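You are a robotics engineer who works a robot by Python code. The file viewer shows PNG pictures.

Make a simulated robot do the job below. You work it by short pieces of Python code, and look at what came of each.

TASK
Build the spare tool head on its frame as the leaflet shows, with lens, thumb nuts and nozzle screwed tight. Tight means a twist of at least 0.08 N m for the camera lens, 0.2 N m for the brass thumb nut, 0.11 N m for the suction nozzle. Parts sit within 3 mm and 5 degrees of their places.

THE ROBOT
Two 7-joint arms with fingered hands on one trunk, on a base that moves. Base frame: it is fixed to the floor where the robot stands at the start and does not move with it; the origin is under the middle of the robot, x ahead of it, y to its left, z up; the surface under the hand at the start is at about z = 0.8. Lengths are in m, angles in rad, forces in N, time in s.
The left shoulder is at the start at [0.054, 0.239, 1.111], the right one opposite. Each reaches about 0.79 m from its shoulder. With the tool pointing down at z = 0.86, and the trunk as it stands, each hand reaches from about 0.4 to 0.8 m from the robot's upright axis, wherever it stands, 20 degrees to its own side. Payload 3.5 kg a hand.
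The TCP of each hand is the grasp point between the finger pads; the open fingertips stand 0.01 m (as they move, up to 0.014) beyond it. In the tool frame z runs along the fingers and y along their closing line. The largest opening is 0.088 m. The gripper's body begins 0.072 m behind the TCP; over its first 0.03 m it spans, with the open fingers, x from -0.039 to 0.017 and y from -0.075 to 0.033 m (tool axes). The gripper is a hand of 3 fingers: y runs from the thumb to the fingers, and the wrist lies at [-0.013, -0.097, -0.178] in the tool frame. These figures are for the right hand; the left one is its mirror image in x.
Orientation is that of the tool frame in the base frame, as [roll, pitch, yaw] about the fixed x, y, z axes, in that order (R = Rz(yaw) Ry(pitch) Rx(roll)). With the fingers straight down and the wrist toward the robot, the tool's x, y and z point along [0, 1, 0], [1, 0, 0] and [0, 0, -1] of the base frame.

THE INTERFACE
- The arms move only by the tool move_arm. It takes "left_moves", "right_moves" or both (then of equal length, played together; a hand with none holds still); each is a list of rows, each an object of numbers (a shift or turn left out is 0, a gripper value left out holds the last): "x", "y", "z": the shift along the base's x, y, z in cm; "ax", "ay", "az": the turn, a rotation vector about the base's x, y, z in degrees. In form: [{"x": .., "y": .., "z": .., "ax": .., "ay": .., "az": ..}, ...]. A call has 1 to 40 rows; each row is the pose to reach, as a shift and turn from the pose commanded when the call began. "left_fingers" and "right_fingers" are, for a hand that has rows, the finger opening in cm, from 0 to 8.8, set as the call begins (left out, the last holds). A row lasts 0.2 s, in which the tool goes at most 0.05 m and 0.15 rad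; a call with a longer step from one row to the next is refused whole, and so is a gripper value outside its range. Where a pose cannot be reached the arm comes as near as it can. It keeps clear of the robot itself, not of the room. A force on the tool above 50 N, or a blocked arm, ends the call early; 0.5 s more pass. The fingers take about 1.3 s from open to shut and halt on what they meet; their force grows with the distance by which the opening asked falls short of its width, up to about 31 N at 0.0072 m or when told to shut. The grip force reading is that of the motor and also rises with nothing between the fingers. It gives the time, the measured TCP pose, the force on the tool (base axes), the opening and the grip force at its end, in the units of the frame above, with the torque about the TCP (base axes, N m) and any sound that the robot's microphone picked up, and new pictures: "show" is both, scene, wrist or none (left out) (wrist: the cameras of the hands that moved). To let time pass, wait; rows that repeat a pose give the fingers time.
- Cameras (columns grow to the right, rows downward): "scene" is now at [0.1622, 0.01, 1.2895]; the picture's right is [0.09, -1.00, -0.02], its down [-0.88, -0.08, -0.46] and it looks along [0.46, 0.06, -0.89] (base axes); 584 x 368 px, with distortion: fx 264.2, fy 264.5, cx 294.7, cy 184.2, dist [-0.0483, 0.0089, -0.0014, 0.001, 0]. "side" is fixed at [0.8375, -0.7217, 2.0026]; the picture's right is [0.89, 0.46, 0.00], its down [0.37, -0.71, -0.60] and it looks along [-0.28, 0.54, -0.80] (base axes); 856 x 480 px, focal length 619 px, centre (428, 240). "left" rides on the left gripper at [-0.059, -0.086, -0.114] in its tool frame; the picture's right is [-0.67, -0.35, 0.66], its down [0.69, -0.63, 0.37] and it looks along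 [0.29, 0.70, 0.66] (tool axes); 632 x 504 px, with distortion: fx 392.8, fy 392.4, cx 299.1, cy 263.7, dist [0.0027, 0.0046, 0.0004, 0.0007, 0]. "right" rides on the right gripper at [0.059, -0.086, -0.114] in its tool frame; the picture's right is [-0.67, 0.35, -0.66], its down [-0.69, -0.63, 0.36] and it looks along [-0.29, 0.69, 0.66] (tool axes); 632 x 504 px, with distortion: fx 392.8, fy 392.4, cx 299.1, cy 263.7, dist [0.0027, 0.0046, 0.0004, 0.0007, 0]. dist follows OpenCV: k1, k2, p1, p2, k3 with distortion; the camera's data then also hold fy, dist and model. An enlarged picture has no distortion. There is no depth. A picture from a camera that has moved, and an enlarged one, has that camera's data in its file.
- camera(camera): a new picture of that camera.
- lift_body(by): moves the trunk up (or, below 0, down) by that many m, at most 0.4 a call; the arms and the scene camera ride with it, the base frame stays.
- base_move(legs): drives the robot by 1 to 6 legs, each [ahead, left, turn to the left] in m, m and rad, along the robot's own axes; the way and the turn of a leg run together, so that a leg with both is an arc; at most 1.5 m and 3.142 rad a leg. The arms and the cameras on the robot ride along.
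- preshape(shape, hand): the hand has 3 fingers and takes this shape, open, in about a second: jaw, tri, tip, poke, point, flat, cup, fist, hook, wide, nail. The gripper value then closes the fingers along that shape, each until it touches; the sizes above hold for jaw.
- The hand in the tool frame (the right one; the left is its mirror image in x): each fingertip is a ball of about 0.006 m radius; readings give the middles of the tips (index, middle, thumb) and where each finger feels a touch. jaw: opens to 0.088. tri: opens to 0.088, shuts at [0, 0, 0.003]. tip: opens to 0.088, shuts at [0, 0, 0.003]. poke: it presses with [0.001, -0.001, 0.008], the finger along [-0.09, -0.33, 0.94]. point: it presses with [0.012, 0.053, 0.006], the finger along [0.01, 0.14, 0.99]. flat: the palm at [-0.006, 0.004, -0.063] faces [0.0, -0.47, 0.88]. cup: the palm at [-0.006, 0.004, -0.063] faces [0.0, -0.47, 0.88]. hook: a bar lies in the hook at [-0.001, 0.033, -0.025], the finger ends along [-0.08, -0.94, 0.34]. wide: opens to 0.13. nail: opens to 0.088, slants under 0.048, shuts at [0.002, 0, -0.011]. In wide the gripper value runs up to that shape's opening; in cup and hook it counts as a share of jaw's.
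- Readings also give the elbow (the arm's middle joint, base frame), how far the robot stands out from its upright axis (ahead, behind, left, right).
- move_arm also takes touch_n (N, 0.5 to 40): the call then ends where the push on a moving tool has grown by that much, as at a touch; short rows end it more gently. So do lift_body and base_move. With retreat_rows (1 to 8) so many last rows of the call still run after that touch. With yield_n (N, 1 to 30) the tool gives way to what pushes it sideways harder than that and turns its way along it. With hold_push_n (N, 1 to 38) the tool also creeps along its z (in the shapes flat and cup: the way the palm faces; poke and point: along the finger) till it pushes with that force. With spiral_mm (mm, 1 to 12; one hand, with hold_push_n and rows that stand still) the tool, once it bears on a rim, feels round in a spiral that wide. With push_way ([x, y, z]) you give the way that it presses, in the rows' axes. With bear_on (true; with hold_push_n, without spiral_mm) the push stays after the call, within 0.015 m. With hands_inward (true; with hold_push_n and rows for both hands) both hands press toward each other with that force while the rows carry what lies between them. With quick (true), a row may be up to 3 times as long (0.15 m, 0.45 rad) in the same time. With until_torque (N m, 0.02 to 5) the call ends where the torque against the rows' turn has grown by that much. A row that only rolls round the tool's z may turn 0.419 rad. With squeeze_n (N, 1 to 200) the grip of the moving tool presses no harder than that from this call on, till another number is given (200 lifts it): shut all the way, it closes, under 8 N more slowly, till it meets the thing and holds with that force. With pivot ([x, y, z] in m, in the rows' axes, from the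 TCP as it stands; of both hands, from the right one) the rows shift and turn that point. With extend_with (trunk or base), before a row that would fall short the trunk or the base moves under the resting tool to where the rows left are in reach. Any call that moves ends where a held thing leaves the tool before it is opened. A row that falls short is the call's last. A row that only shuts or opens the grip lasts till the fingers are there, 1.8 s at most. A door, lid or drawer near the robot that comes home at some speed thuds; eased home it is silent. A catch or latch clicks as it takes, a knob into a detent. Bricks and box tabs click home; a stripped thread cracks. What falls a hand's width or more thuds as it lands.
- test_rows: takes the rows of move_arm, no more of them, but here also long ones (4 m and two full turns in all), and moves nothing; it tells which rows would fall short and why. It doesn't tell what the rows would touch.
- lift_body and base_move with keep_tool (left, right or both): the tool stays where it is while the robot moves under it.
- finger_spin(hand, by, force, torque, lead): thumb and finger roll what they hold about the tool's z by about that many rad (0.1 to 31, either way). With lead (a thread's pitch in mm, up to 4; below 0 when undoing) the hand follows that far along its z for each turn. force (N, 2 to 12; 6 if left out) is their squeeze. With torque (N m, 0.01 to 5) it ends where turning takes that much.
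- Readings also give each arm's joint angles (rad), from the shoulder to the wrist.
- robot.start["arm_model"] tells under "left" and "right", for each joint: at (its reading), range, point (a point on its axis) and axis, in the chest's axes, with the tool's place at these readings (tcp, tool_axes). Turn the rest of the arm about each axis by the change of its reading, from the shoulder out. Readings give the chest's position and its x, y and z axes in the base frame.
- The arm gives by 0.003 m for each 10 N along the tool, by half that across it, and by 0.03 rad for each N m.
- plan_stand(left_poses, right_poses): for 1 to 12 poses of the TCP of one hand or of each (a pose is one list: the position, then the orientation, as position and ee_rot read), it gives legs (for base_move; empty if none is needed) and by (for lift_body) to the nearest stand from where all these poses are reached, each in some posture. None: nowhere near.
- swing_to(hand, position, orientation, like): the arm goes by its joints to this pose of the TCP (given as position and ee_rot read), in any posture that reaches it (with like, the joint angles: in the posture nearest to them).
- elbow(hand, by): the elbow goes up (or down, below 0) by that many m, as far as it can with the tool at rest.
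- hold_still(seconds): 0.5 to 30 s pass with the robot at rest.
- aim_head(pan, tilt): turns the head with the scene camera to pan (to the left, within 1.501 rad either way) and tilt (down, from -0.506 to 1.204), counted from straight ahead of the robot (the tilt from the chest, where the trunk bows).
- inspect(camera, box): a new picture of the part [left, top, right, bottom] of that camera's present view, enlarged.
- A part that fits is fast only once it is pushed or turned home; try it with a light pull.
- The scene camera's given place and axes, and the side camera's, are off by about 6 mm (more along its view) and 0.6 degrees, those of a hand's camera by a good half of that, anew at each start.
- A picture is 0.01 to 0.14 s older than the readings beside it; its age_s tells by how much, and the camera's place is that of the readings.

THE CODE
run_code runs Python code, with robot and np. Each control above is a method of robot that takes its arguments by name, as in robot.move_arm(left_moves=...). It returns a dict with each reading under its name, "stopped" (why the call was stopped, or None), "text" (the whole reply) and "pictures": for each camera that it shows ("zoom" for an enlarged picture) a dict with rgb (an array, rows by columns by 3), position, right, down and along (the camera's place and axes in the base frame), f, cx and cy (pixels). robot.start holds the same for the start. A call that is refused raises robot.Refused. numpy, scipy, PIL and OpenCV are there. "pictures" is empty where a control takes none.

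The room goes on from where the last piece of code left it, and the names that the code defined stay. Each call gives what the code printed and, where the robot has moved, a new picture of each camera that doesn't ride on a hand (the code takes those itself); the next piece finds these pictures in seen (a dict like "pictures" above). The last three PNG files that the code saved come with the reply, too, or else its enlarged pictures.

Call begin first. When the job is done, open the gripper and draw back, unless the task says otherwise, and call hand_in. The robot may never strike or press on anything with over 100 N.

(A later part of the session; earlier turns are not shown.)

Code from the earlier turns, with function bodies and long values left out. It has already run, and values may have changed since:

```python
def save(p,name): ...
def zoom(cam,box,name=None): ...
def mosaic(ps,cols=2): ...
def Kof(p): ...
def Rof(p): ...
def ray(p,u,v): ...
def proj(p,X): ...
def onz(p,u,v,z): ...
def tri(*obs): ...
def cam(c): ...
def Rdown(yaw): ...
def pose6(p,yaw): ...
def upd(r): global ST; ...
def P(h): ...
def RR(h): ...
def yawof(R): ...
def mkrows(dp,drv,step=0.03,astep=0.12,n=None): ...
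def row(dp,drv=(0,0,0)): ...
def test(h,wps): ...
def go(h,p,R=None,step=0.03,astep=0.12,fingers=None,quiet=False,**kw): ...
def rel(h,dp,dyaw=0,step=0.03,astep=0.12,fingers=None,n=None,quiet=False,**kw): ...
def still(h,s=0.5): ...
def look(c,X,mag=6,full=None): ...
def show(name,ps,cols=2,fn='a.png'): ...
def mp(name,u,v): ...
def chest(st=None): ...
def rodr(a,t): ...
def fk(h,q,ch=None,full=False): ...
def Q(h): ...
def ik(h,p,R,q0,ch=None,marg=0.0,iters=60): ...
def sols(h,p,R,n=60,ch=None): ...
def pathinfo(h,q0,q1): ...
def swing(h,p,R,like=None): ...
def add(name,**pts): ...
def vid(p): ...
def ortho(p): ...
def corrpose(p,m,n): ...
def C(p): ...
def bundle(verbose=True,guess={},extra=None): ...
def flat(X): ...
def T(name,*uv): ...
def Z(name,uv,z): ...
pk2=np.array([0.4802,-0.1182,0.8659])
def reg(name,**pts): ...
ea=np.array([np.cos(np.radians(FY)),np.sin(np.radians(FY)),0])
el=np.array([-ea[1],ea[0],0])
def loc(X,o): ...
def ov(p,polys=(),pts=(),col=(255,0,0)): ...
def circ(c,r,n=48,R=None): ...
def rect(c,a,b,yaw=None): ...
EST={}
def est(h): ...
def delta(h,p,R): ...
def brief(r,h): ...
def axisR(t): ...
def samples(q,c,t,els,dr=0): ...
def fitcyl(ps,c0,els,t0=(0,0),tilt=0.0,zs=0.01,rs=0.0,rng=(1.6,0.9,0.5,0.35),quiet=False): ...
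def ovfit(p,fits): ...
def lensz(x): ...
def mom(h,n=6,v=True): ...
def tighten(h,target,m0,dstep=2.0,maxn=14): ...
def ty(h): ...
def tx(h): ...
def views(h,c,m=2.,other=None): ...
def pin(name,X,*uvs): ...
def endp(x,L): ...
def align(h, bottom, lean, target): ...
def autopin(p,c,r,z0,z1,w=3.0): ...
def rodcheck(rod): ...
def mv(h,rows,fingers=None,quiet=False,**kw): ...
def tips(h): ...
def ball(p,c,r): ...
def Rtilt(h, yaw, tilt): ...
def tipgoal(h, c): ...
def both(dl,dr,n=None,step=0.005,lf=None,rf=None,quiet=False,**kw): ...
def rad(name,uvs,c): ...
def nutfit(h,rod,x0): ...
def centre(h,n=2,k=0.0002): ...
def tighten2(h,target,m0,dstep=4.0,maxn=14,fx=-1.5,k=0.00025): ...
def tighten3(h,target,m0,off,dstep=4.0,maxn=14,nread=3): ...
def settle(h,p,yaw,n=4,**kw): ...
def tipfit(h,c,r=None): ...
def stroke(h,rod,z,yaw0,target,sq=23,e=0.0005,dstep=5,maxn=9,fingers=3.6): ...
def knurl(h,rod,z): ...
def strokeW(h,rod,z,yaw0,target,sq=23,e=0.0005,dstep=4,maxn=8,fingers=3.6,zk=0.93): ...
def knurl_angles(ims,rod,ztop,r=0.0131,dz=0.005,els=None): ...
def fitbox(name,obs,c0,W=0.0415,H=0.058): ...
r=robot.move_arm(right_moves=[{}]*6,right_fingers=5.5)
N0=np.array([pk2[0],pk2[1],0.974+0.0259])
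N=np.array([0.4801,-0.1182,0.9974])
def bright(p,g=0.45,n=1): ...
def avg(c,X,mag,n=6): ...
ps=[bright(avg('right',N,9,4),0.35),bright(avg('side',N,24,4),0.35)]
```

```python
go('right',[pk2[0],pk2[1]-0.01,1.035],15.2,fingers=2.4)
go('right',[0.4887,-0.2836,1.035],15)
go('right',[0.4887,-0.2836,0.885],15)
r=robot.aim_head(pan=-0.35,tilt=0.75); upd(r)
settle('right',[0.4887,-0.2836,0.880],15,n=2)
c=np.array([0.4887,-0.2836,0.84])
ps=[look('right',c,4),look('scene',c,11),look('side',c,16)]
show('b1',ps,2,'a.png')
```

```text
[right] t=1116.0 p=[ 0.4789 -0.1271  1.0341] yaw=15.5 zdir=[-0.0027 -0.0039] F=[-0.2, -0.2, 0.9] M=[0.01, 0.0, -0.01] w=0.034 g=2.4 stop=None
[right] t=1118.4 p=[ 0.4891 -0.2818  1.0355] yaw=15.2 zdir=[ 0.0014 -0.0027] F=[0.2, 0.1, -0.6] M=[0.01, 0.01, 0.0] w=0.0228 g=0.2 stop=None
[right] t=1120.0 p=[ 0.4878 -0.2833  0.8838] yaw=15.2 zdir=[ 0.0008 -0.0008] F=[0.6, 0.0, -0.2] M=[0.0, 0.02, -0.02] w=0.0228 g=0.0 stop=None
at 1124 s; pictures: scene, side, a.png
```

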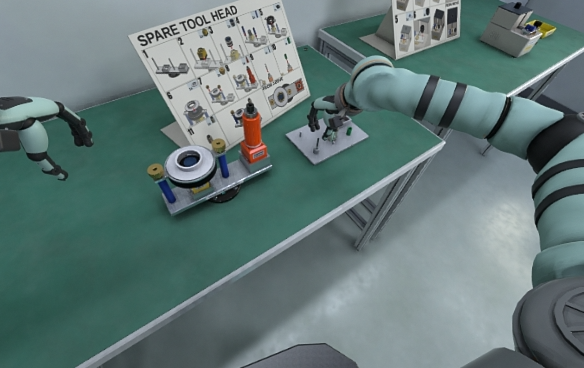

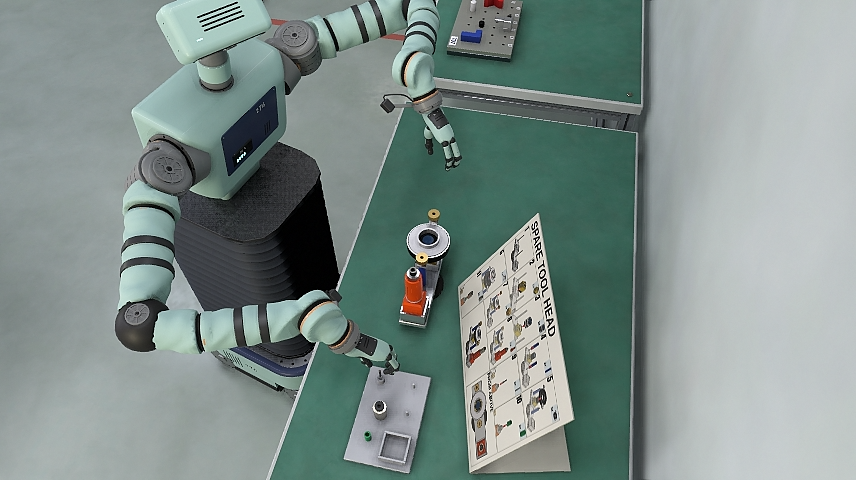

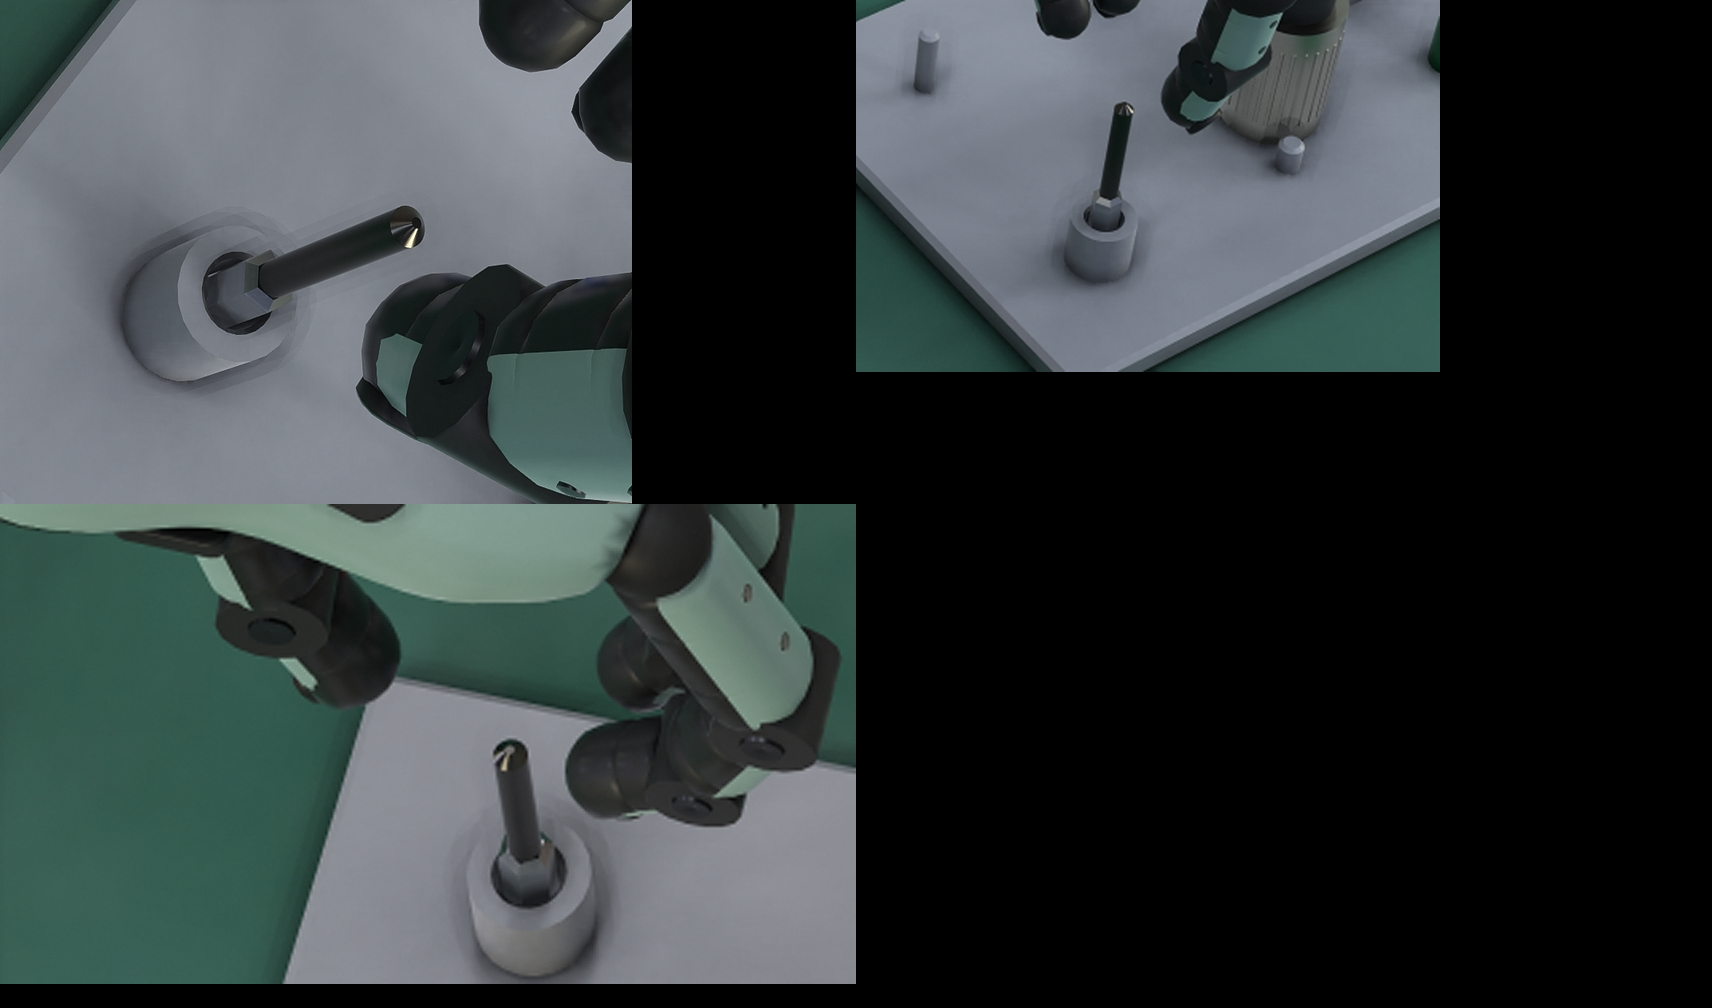

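```python
Bt=T('b1',(415,224),(1126,108),(510,751))
Bs=T('b1',(268,279),(1108,196),(527,850))
Bc=T('b1',(237,293),(1104,218),(529,873))
x=fitcyl(ps,Bt,[('sil',0.00225,-0.005,-0.025)],rs=0.0007,zs=1e-4,tilt=0.03)
xc=fitcyl(ps,Bc,[('near',0.008,0)],rs=0.001)
print(P('right'))
```

```text
[ 0.4883 -0.2836  0.8609] [0.5 0.2 0.4]
[ 0.4885 -0.2834  0.8327] [0.8 0.7 0.2]
[ 0.4883 -0.2835  0.8257] [0.8 0.7 0.2]
fit [ 0.489  -0.284   0.8609] lean deg [ 0.4 -0.1] dr mm -0.14 inliers 53 / 55
fit [ 0.4878 -0.2839  0.8276] lean deg [ 0. -0.] dr mm 1.10 inliers 26 / 31
[ 0.4884 -0.2832  0.8785]
at 1124 s; pictures: none, as the robot has not moved
```

```python
for f in [1.2,0.6,0.3,0.0]:
    r=robot.move_arm(right_moves=[{}]*4,right_fingers=f,squeeze_n=6); upd(r)
    t=np.mean([upd(robot.hold_still(seconds=0.5))['right_fingertips'] for i in range(3)],0)
    print(f,r['right_gripper_width'],r['right_grasp_force'],(t*1000).round(1).tolist(),r['right_touch'])
c=P('right')
ps=[look('right',c,4),look('scene',c,11),look('side',c,16)]
show('b2',ps,2,'a.png')
```

```text
Traceback (most recent call last):
  File "code121", line 4, in <module>
    print(f,r['right_gripper_width'],r['right_grasp_force'],(t*1000).round(1).tolist(),r['right_touch'])
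                                                                                       ~^^^^^^^^^^^^^^^
KeyError: 'right_touch'
at 1127 s; pictures: scene, side
```

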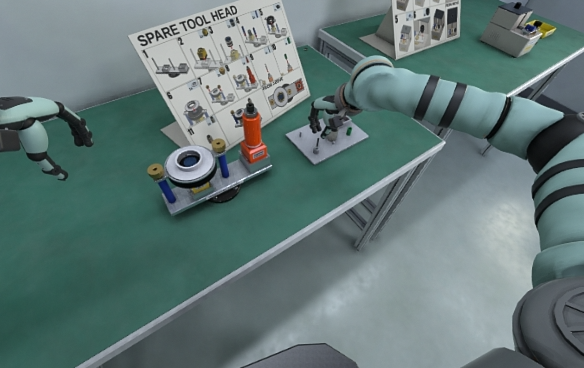

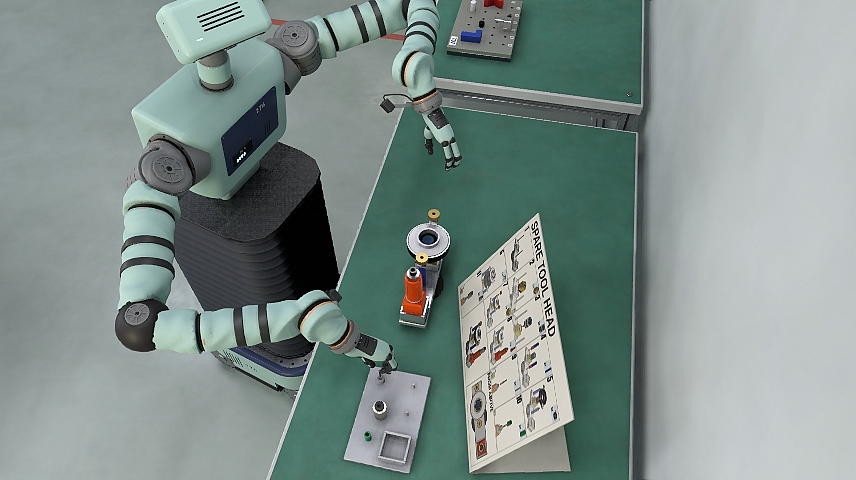

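```python
for f in [0.8,0.4,0.0]:
    r=robot.move_arm(right_moves=[{}]*6,right_fingers=f,squeeze_n=6); upd(r)
    rs=[upd(robot.hold_still(seconds=0.5)) for i in range(3)]
    t=np.mean([q['right_fingertips'] for q in rs],0)
    print(f,rs[-1]['right_gripper_width'],rs[-1]['right_grasp_force'],(t*1000).round(1).tolist(),rs[-1].get('right_touch'))
c=P('right')
ps=[look('right',c,4),look('scene',c,11),look('side',c,16)]
show('b2',ps,2,'a.png')
```

```text
0.8 0.0077 0.1 [[7.3, 9.7, 2.1], [-7.1, 10.2, 2.8], [0.3, -11.4, 1.9]] None
0.4 0.0037 0.1 [[6.5, 8.2, 4.0], [-7.0, 7.9, 3.0], [-0.3, -8.8, 2.8]] None
0.0 0.0 6.0 [[6.6, -0.1, 2.7], [-7.0, 1.3, 2.9], [-1.1, -5.0, 3.2]] None
at 1137 s; pictures: scene, side, a.png
```

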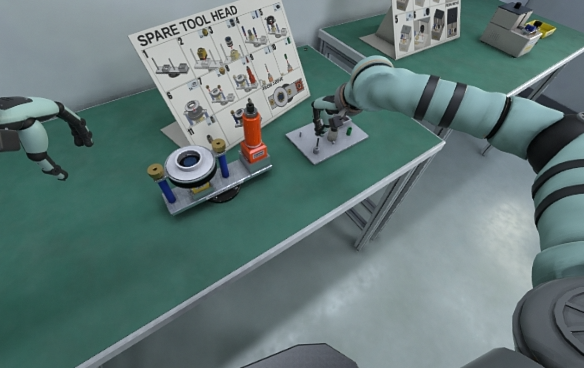

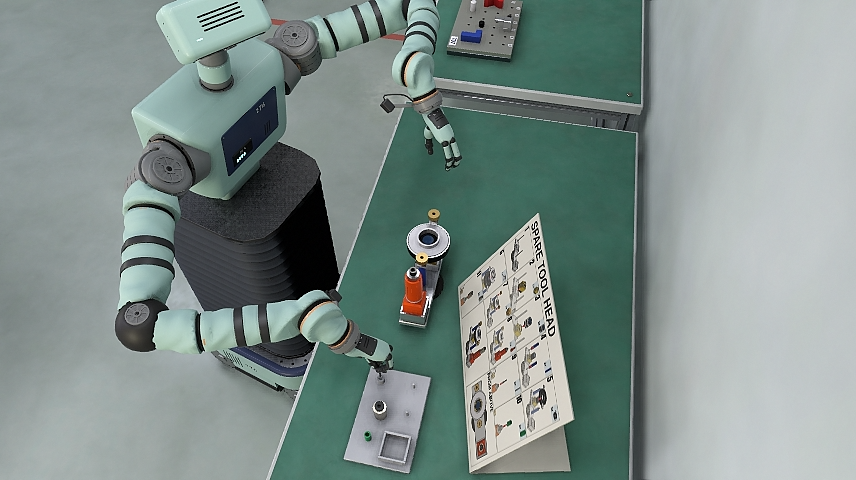

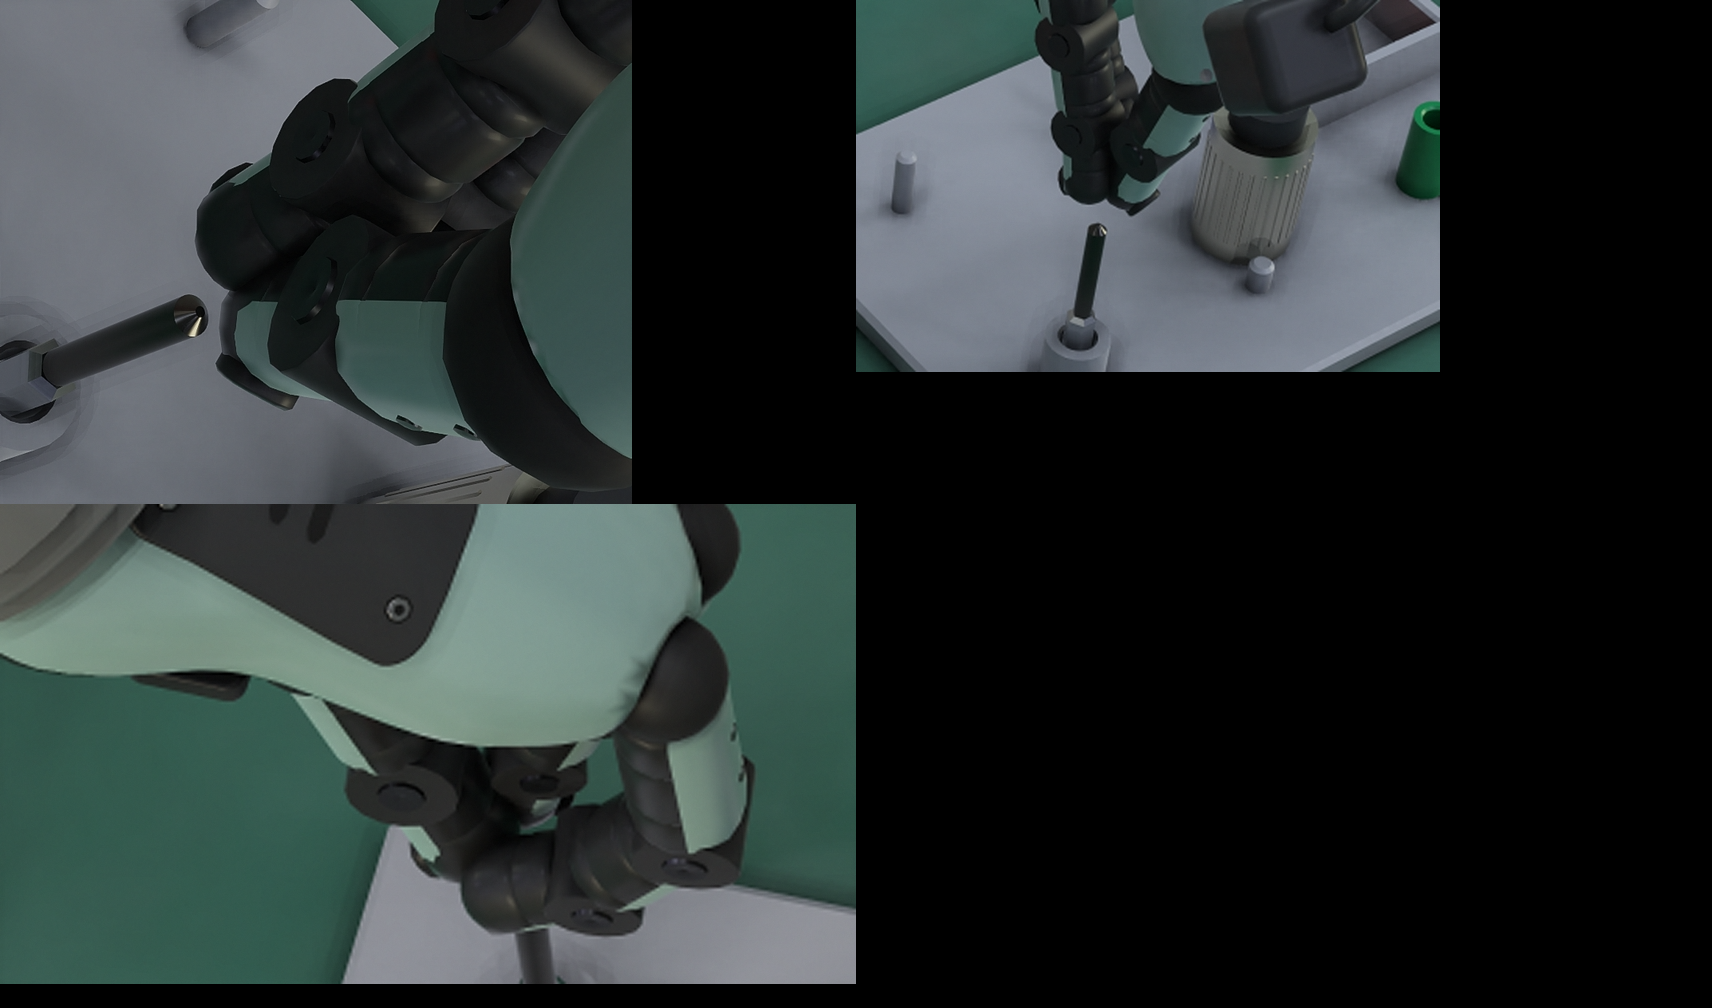

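```python
rel('right',[0,0,0.02],fingers=1.5)
r=robot.preshape(shape='tip',hand='right'); upd(r); EST.pop('right',None)
for f in [1.6,0.4,0.0]:
    r=robot.move_arm(right_moves=[{}]*6,right_fingers=f,squeeze_n=5); upd(r)
    rs=[upd(robot.hold_still(seconds=0.5)) for i in range(4)]
    t=np.mean([q['right_fingertips'] for q in rs],0)
    print(f,rs[-1]['right_gripper_width'],rs[-1]['right_grasp_force'],(t*1000).round(1).tolist(),rs[-1].get('right_touch'))
c=P('right')
ps=[look('right',c,4),look('scene',c,11),look('side',c,16)]
show('b2',ps,2,'a.png')
```

```text
[right] t=1139.5 p=[ 0.4884 -0.2849  0.8984] yaw=14.7 zdir=[0.0013 0.0014] F=[-0.4, -0.1, 0.0] M=[0.03, 0.02, 0.0] w=0.0019 g=0.1 stop=None
1.6 0.0159 0.1 [[0.0, 13.9, 2.8], [-7.0, -3.0, -38.5], [0.7, -14.9, 2.6]] None
0.4 0.003 0.1 [[0.7, 8.1, 3.1], [-8.8, -2.9, -40.2], [-0.1, -8.7, 2.6]] None
0.0 0.0001 5.0 [[0.9, 3.2, 2.5], [-7.7, -3.4, -48.1], [-0.1, -5.5, 2.7]] None
at 1153 s; pictures: scene, side, a.png
```

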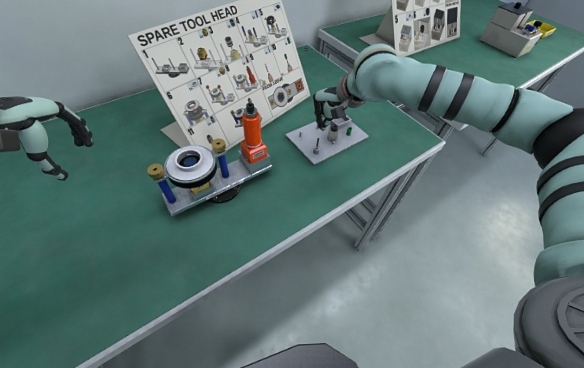

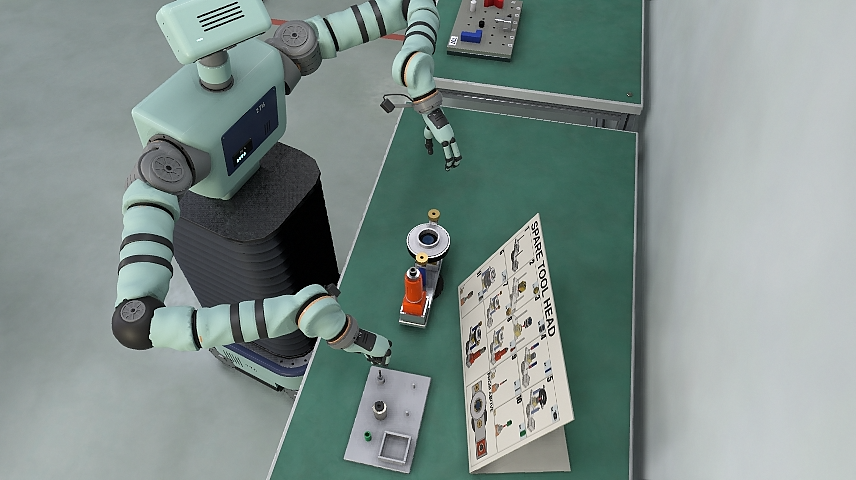

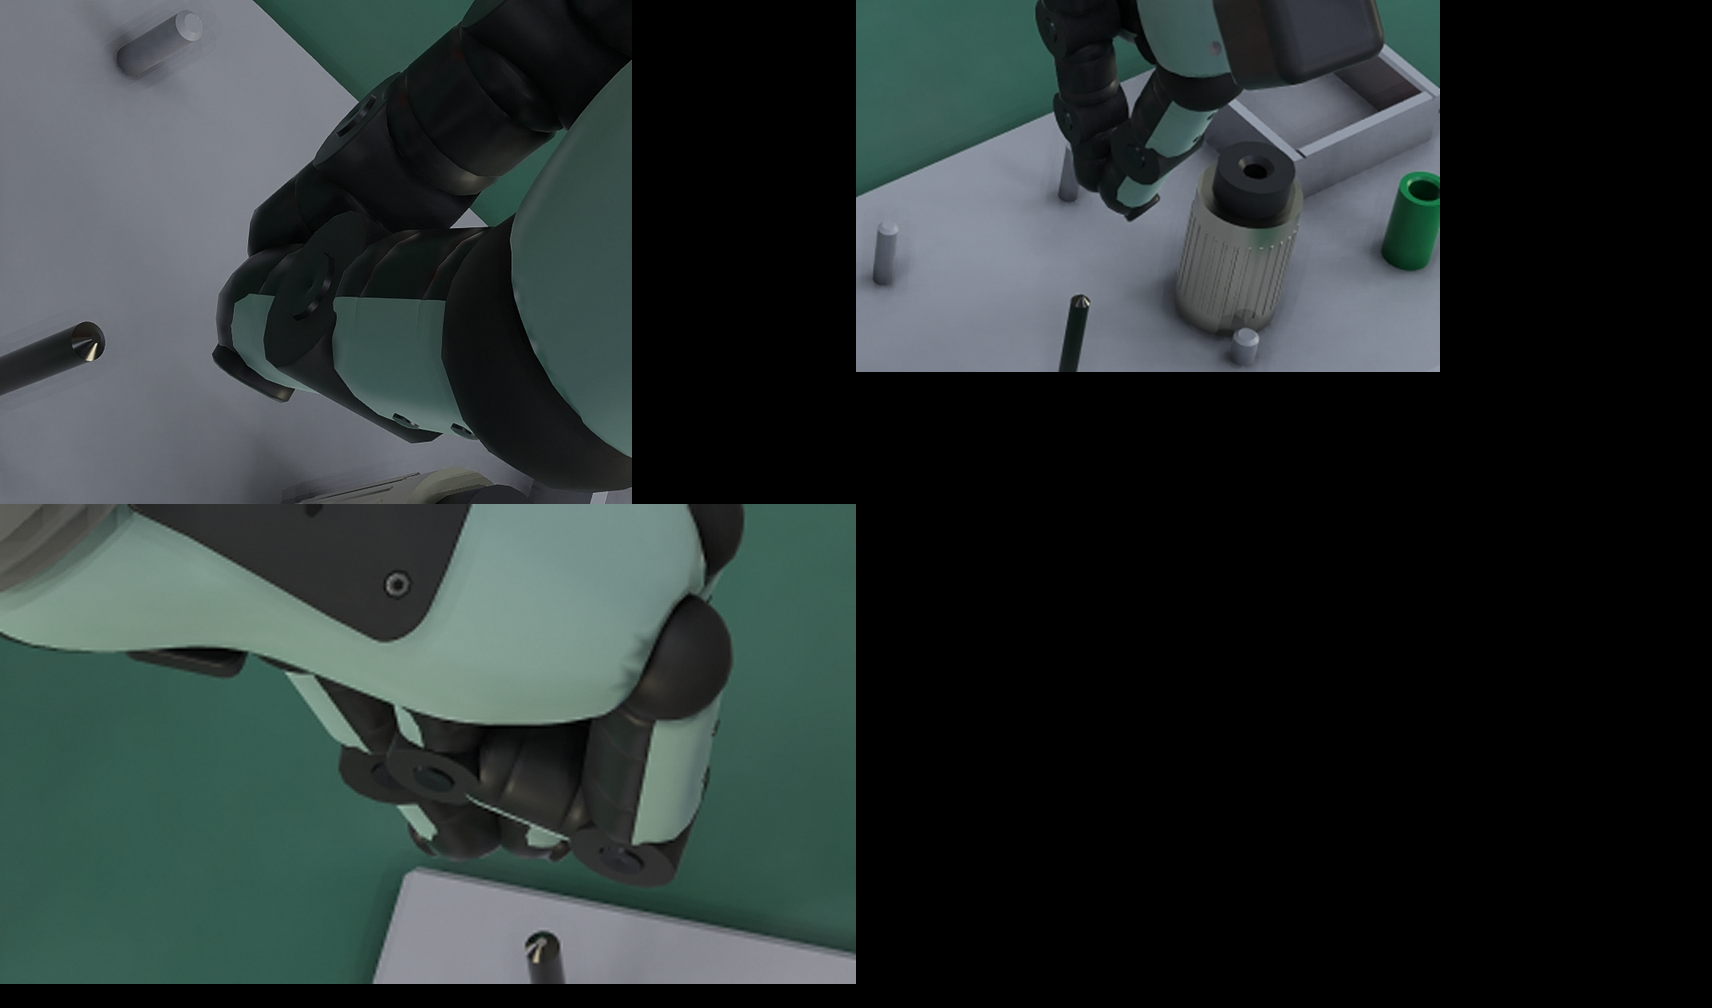

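```python
Bt=np.array([0.4886,-0.2837,0.8609])
r=robot.move_arm(right_moves=[{}]*12,right_fingers=1.4); upd(r); brief(r,'right')
g=Bt-0.0003*el+0.0007*ea
settle('right',[g[0],g[1],0.875],15,n=2)
go('right',[g[0],g[1],0.846],15,step=0.004,touch_n=2.5)
c=np.array([Bt[0],Bt[1],0.845])
ps=[look('right',c,4),look('scene',c,11),look('side',c,16)]
show('b3',ps,2,'a.png')
```

```text
[right] t=1156.1 p=[ 0.4886 -0.2849  0.8979] yaw=14.7 zdir=[0.0013 0.0014] F=[-0.4, 0.5, 0.7] M=[-0.01, -0.01, 0.02] w=0.0135 g=0.0 stop=None
   > right_mean force: [0.12, 0.05, 0.08]
[right] t=1161.5 p=[ 0.4882 -0.2839  0.8461] yaw=15.2 zdir=[0.0013 0.0014] F=[0.0, 0.3, 0.1] M=[0.0, -0.02, 0.02] w=0.0135 g=0.0 stop=None
at 1162 s; pictures: scene, side, a.png
```

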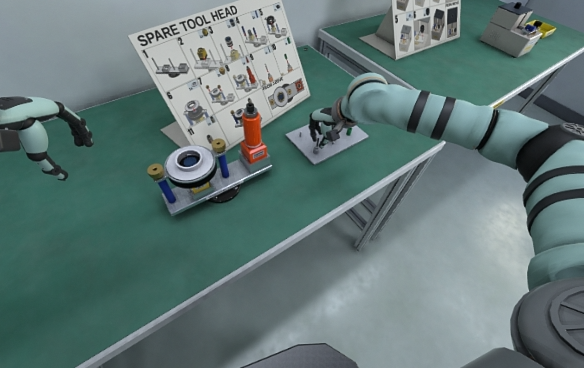

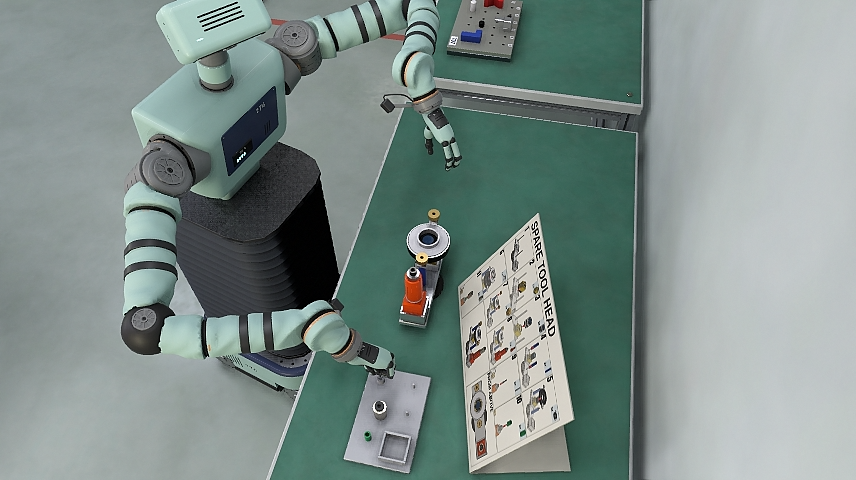

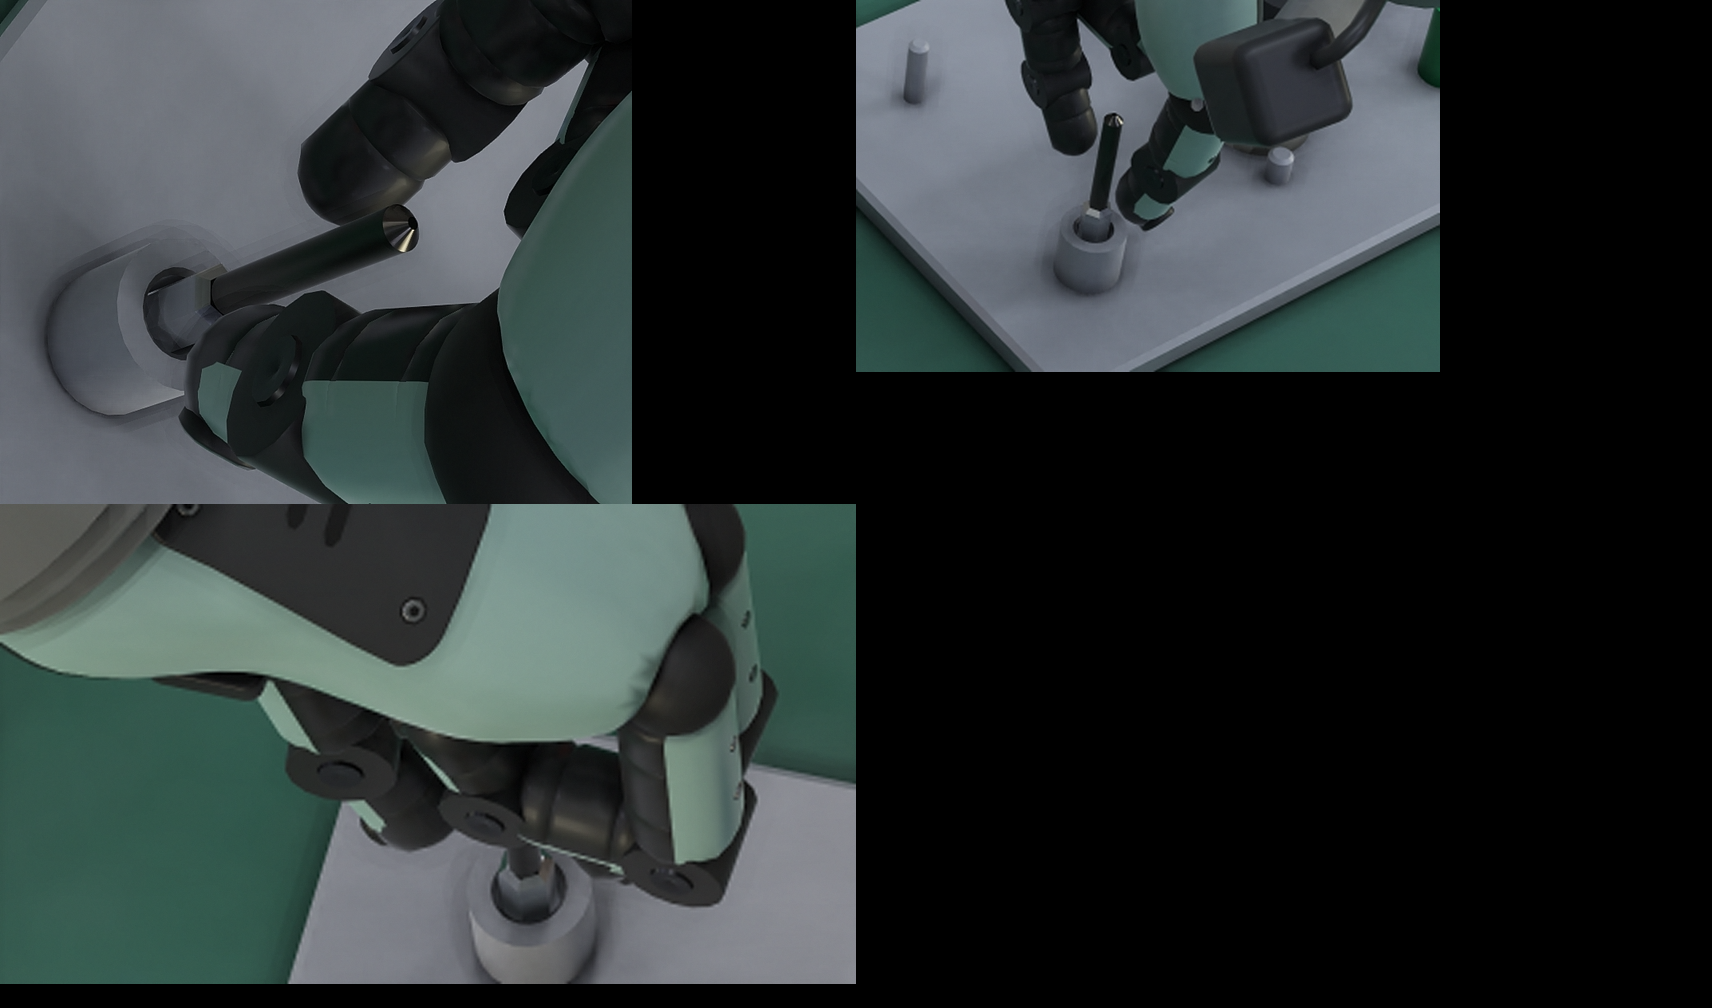

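```python
r=robot.move_arm(right_moves=[{}]*4,right_fingers=0.6,squeeze_n=5); upd(r)
r=robot.move_arm(right_moves=[{}]*8,right_fingers=0.0,squeeze_n=5); upd(r); brief(r,'right'); print(r['right_fingertips'])
ps=[look('right',c,4),look('scene',c,11)]
rel('right',[0,0,0.005],step=0.002)
ps+=[look('right',c,4),look('scene',c,11)]
show('b4',ps,2,'a.png')
```

```text
[right] t=1165.2 p=[ 0.4884 -0.284   0.8464] yaw=15.2 zdir=[0.0013 0.0014] F=[0.1, 0.6, -0.5] M=[0.01, -0.03, -0.03] w=0.0062 g=5.0 stop=None
   > right_mean force: [0.08, -0.2, 0.01]
   > right_touch: [[0.0008, 0.0023, 0.0018], -, [0.0016, -0.0004, 0.0025]]
[[0.0007, 0.0078, 0.003], [-0.007, -0.0009, -0.0481], [0.0007, -0.0059, 0.0011]]
[right] t=1166.1 p=[ 0.4886 -0.2847  0.8515] yaw=15.2 zdir=[0.0013 0.0014] F=[-0.1, -0.3, 0.0] M=[-0.01, -0.02, 0.0] w=0.0062 g=4.8 stop=None
   > right_touch: [[0.0016, 0.003, 0.0022], -, [0.0002, -0.0018, 0.0015]]
at 1166 s; pictures: scene, side, a.png
```

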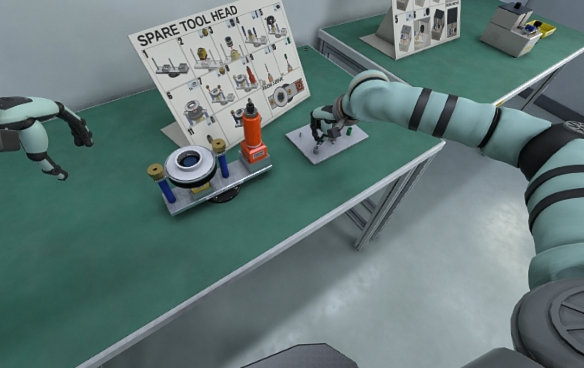

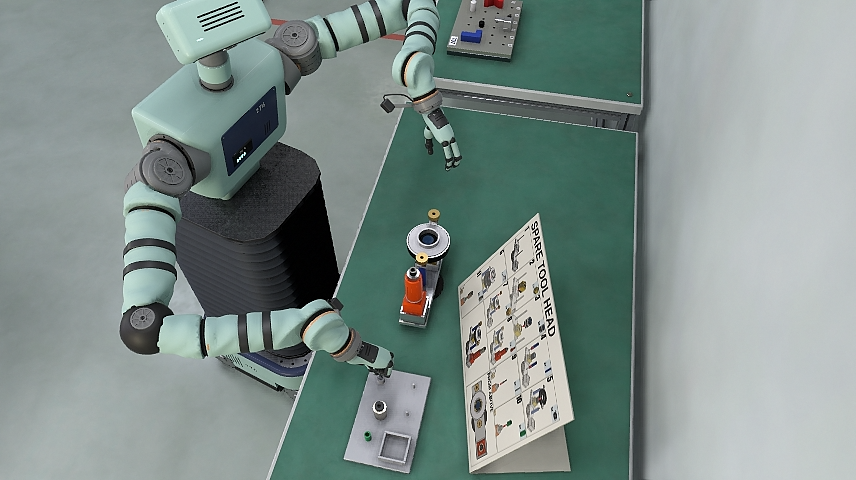

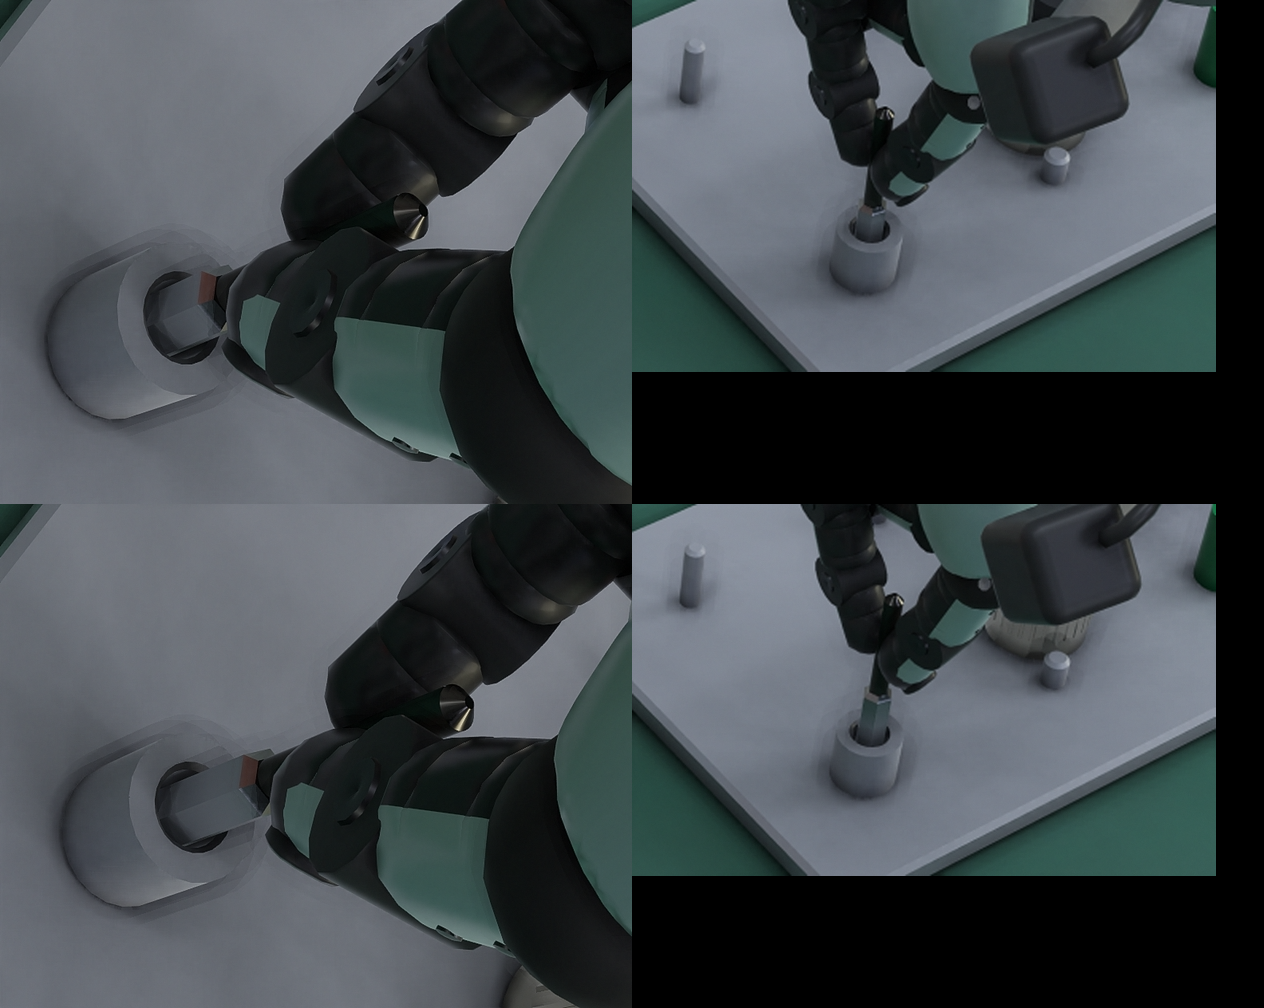

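```python
rel('right',[0,0,0.02],step=0.003,touch_n=2.5)
still('right',2.0)
c=P('right')+[0,0,-0.008]
ps=[look('right',c,4),look('scene',c,11),look('side',c,16)]
show('b5',ps,2,'a.png')
```

```text
[right] t=1167.8 p=[ 0.4891 -0.2856  0.8716] yaw=15.2 zdir=[0.0013 0.0014] F=[0.1, -0.2, -0.7] M=[0.04, 0.01, -0.02] w=0.0062 g=5.1 stop=None
   > right_touch: [[0.001, 0.0035, 0.0023], -, [0.0006, -0.0009, 0.0021]]
[right] t=1169.8 p=[ 0.4893 -0.2857  0.8716] yaw=15.2 zdir=[0.0013 0.0014] F=[-0.5, 0.3, -0.6] M=[0.02, 0.03, 0.04] w=0.0062 g=4.6 stop=None
   > right_mean force: [0.12, -0.13, -0.04]
   > right_touch: [[0.0007, 0.0028, 0.0019], -, [0.001, -0.0011, 0.002]]
at 1170 s; pictures: scene, side, a.png
```

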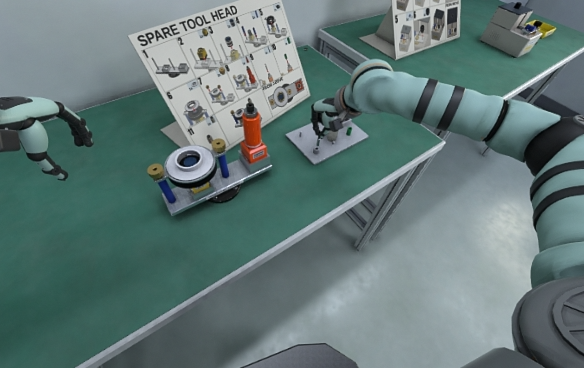

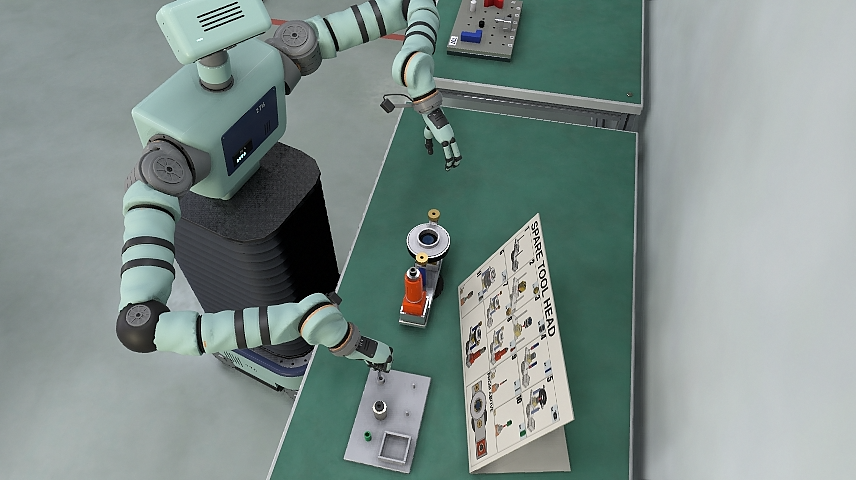

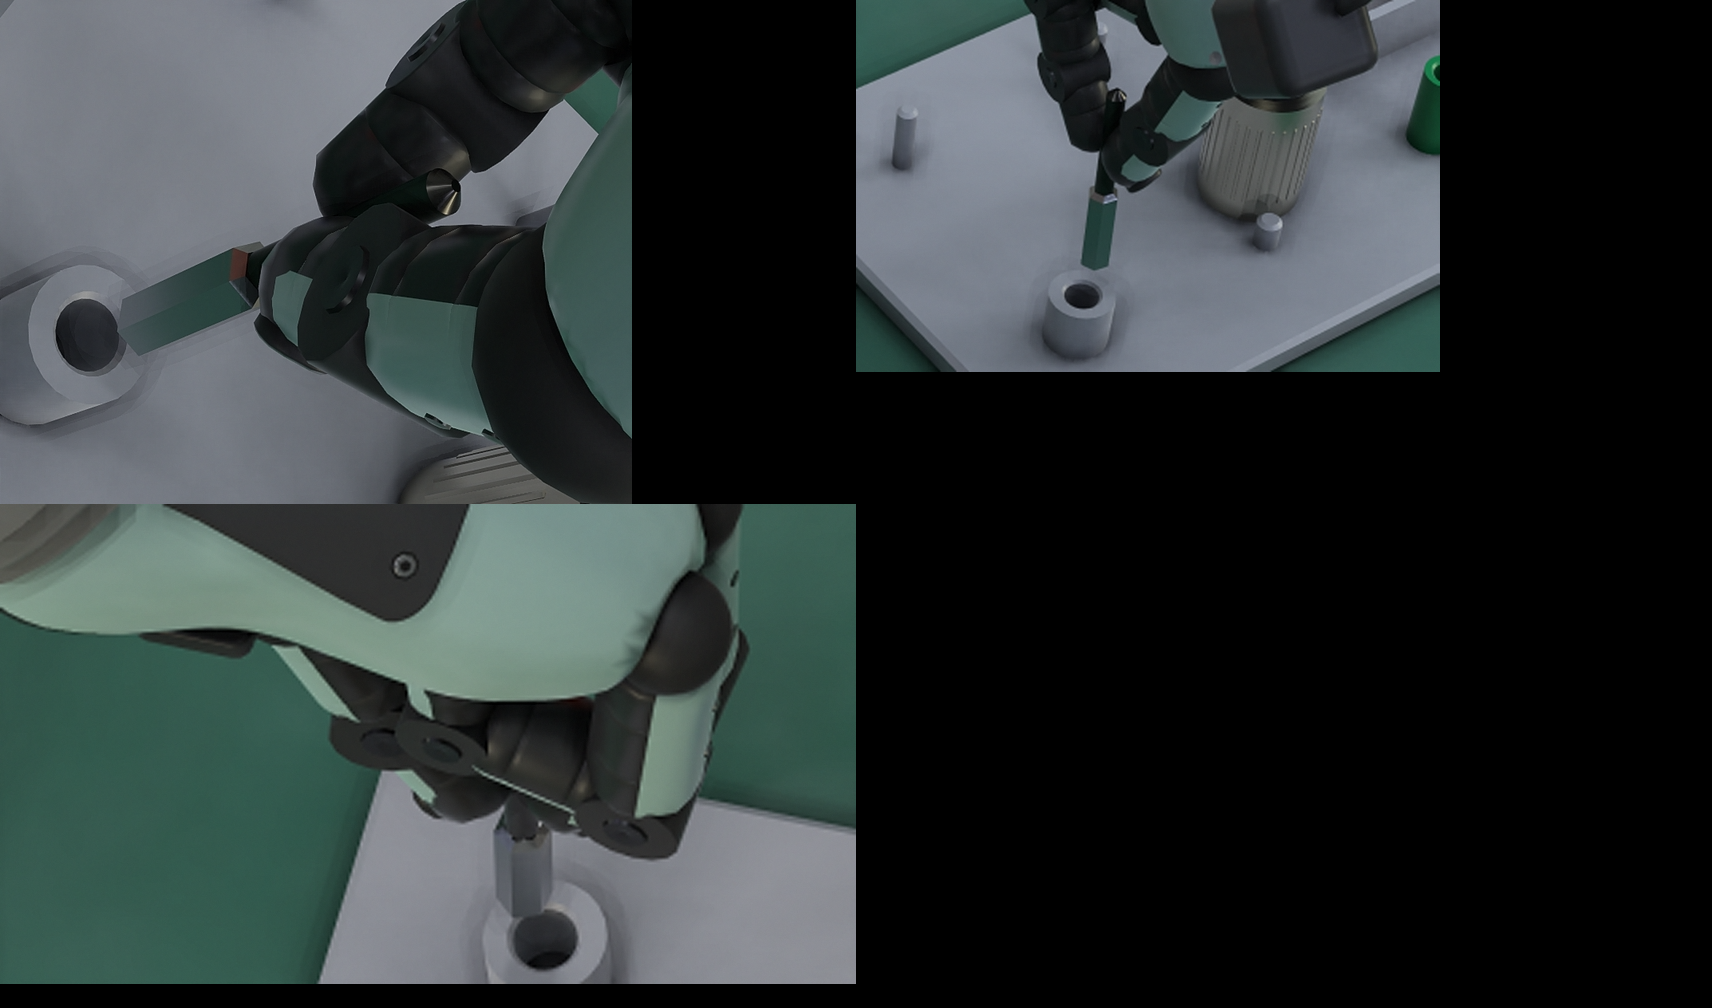

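```python
go('right',[0.4886,-0.2837,1.06],15,step=0.015)
go('right',[N[0],N[1],1.06],15,step=0.015)
print(test('left',[([0.46,0.06,1.01],-85)]))
go('left',[0.46,0.06,1.01],-85,fingers=2.0)
r=robot.aim_head(pan=-0.2,tilt=0.55); upd(r)
settle('right',[N[0],N[1],1.042],15,n=2); still('right')
c=N+[0,0,0.02]
ps=[look('right',c,4),look('scene',c,10),look('side',c,14),look('left',c,6)]
show('b6',ps,2,'a.png')
```

```text
[right] t=1172.9 p=[ 0.4886 -0.2825  1.0606] yaw=15.2 zdir=[0.0013 0.0014] F=[0.3, 0.8, 0.4] M=[0.01, 0.02, -0.01] w=0.0046 g=5.1 stop=None
   > right_touch: [[0.0013, 0.0043, 0.0022], -, [0.0006, -0.0013, 0.0016]]
[right] t=1176.1 p=[ 0.4804 -0.1172  1.06  ] yaw=15.2 zdir=[0.0013 0.0014] F=[0.2, -0.3, -0.1] M=[0.03, 0.01, 0.02] w=0.0046 g=4.9 stop=None
   > right_touch: [[0.0004, 0.0042, 0.0026], -, [0.0006, -0.0015, 0.0027]]
every row is in reach
left fingertips at the last pose, as now bent (base frame): [[0.456, 0.028, 1.006], [0.47, 0.029, 1.007], [0.458, 0.09, 1.007]]
None
[left] t=1178.5 p=[0.459  0.0596 1.0095] yaw=-85.0 zdir=[-0.0087 -0.0044] F=[0.8, 0.2, -0.1] M=[-0.05, 0.01, 0.02] w=0.0189 g=0.0 stop=None
   > right_touch: [[0.0021, 0.0041, 0.0026], -, [0.0, -0.0003, 0.0017]]
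[right] t=1183.3 p=[ 0.48   -0.1201  1.0427] yaw=15.3 zdir=[-0.0025 -0.0007] F=[-0.2, -0.8, 0.2] M=[-0.01, 0.02, -0.03] w=0.0045 g=5.2 stop=None
   > right_mean force: [-0.26, -0.38, -0.37]
   > right_touch: [[0.0011, 0.004, 0.0027], -, [0.001, -0.0004, 0.0016]]
at 1183 s; pictures: scene, side, a.png
```

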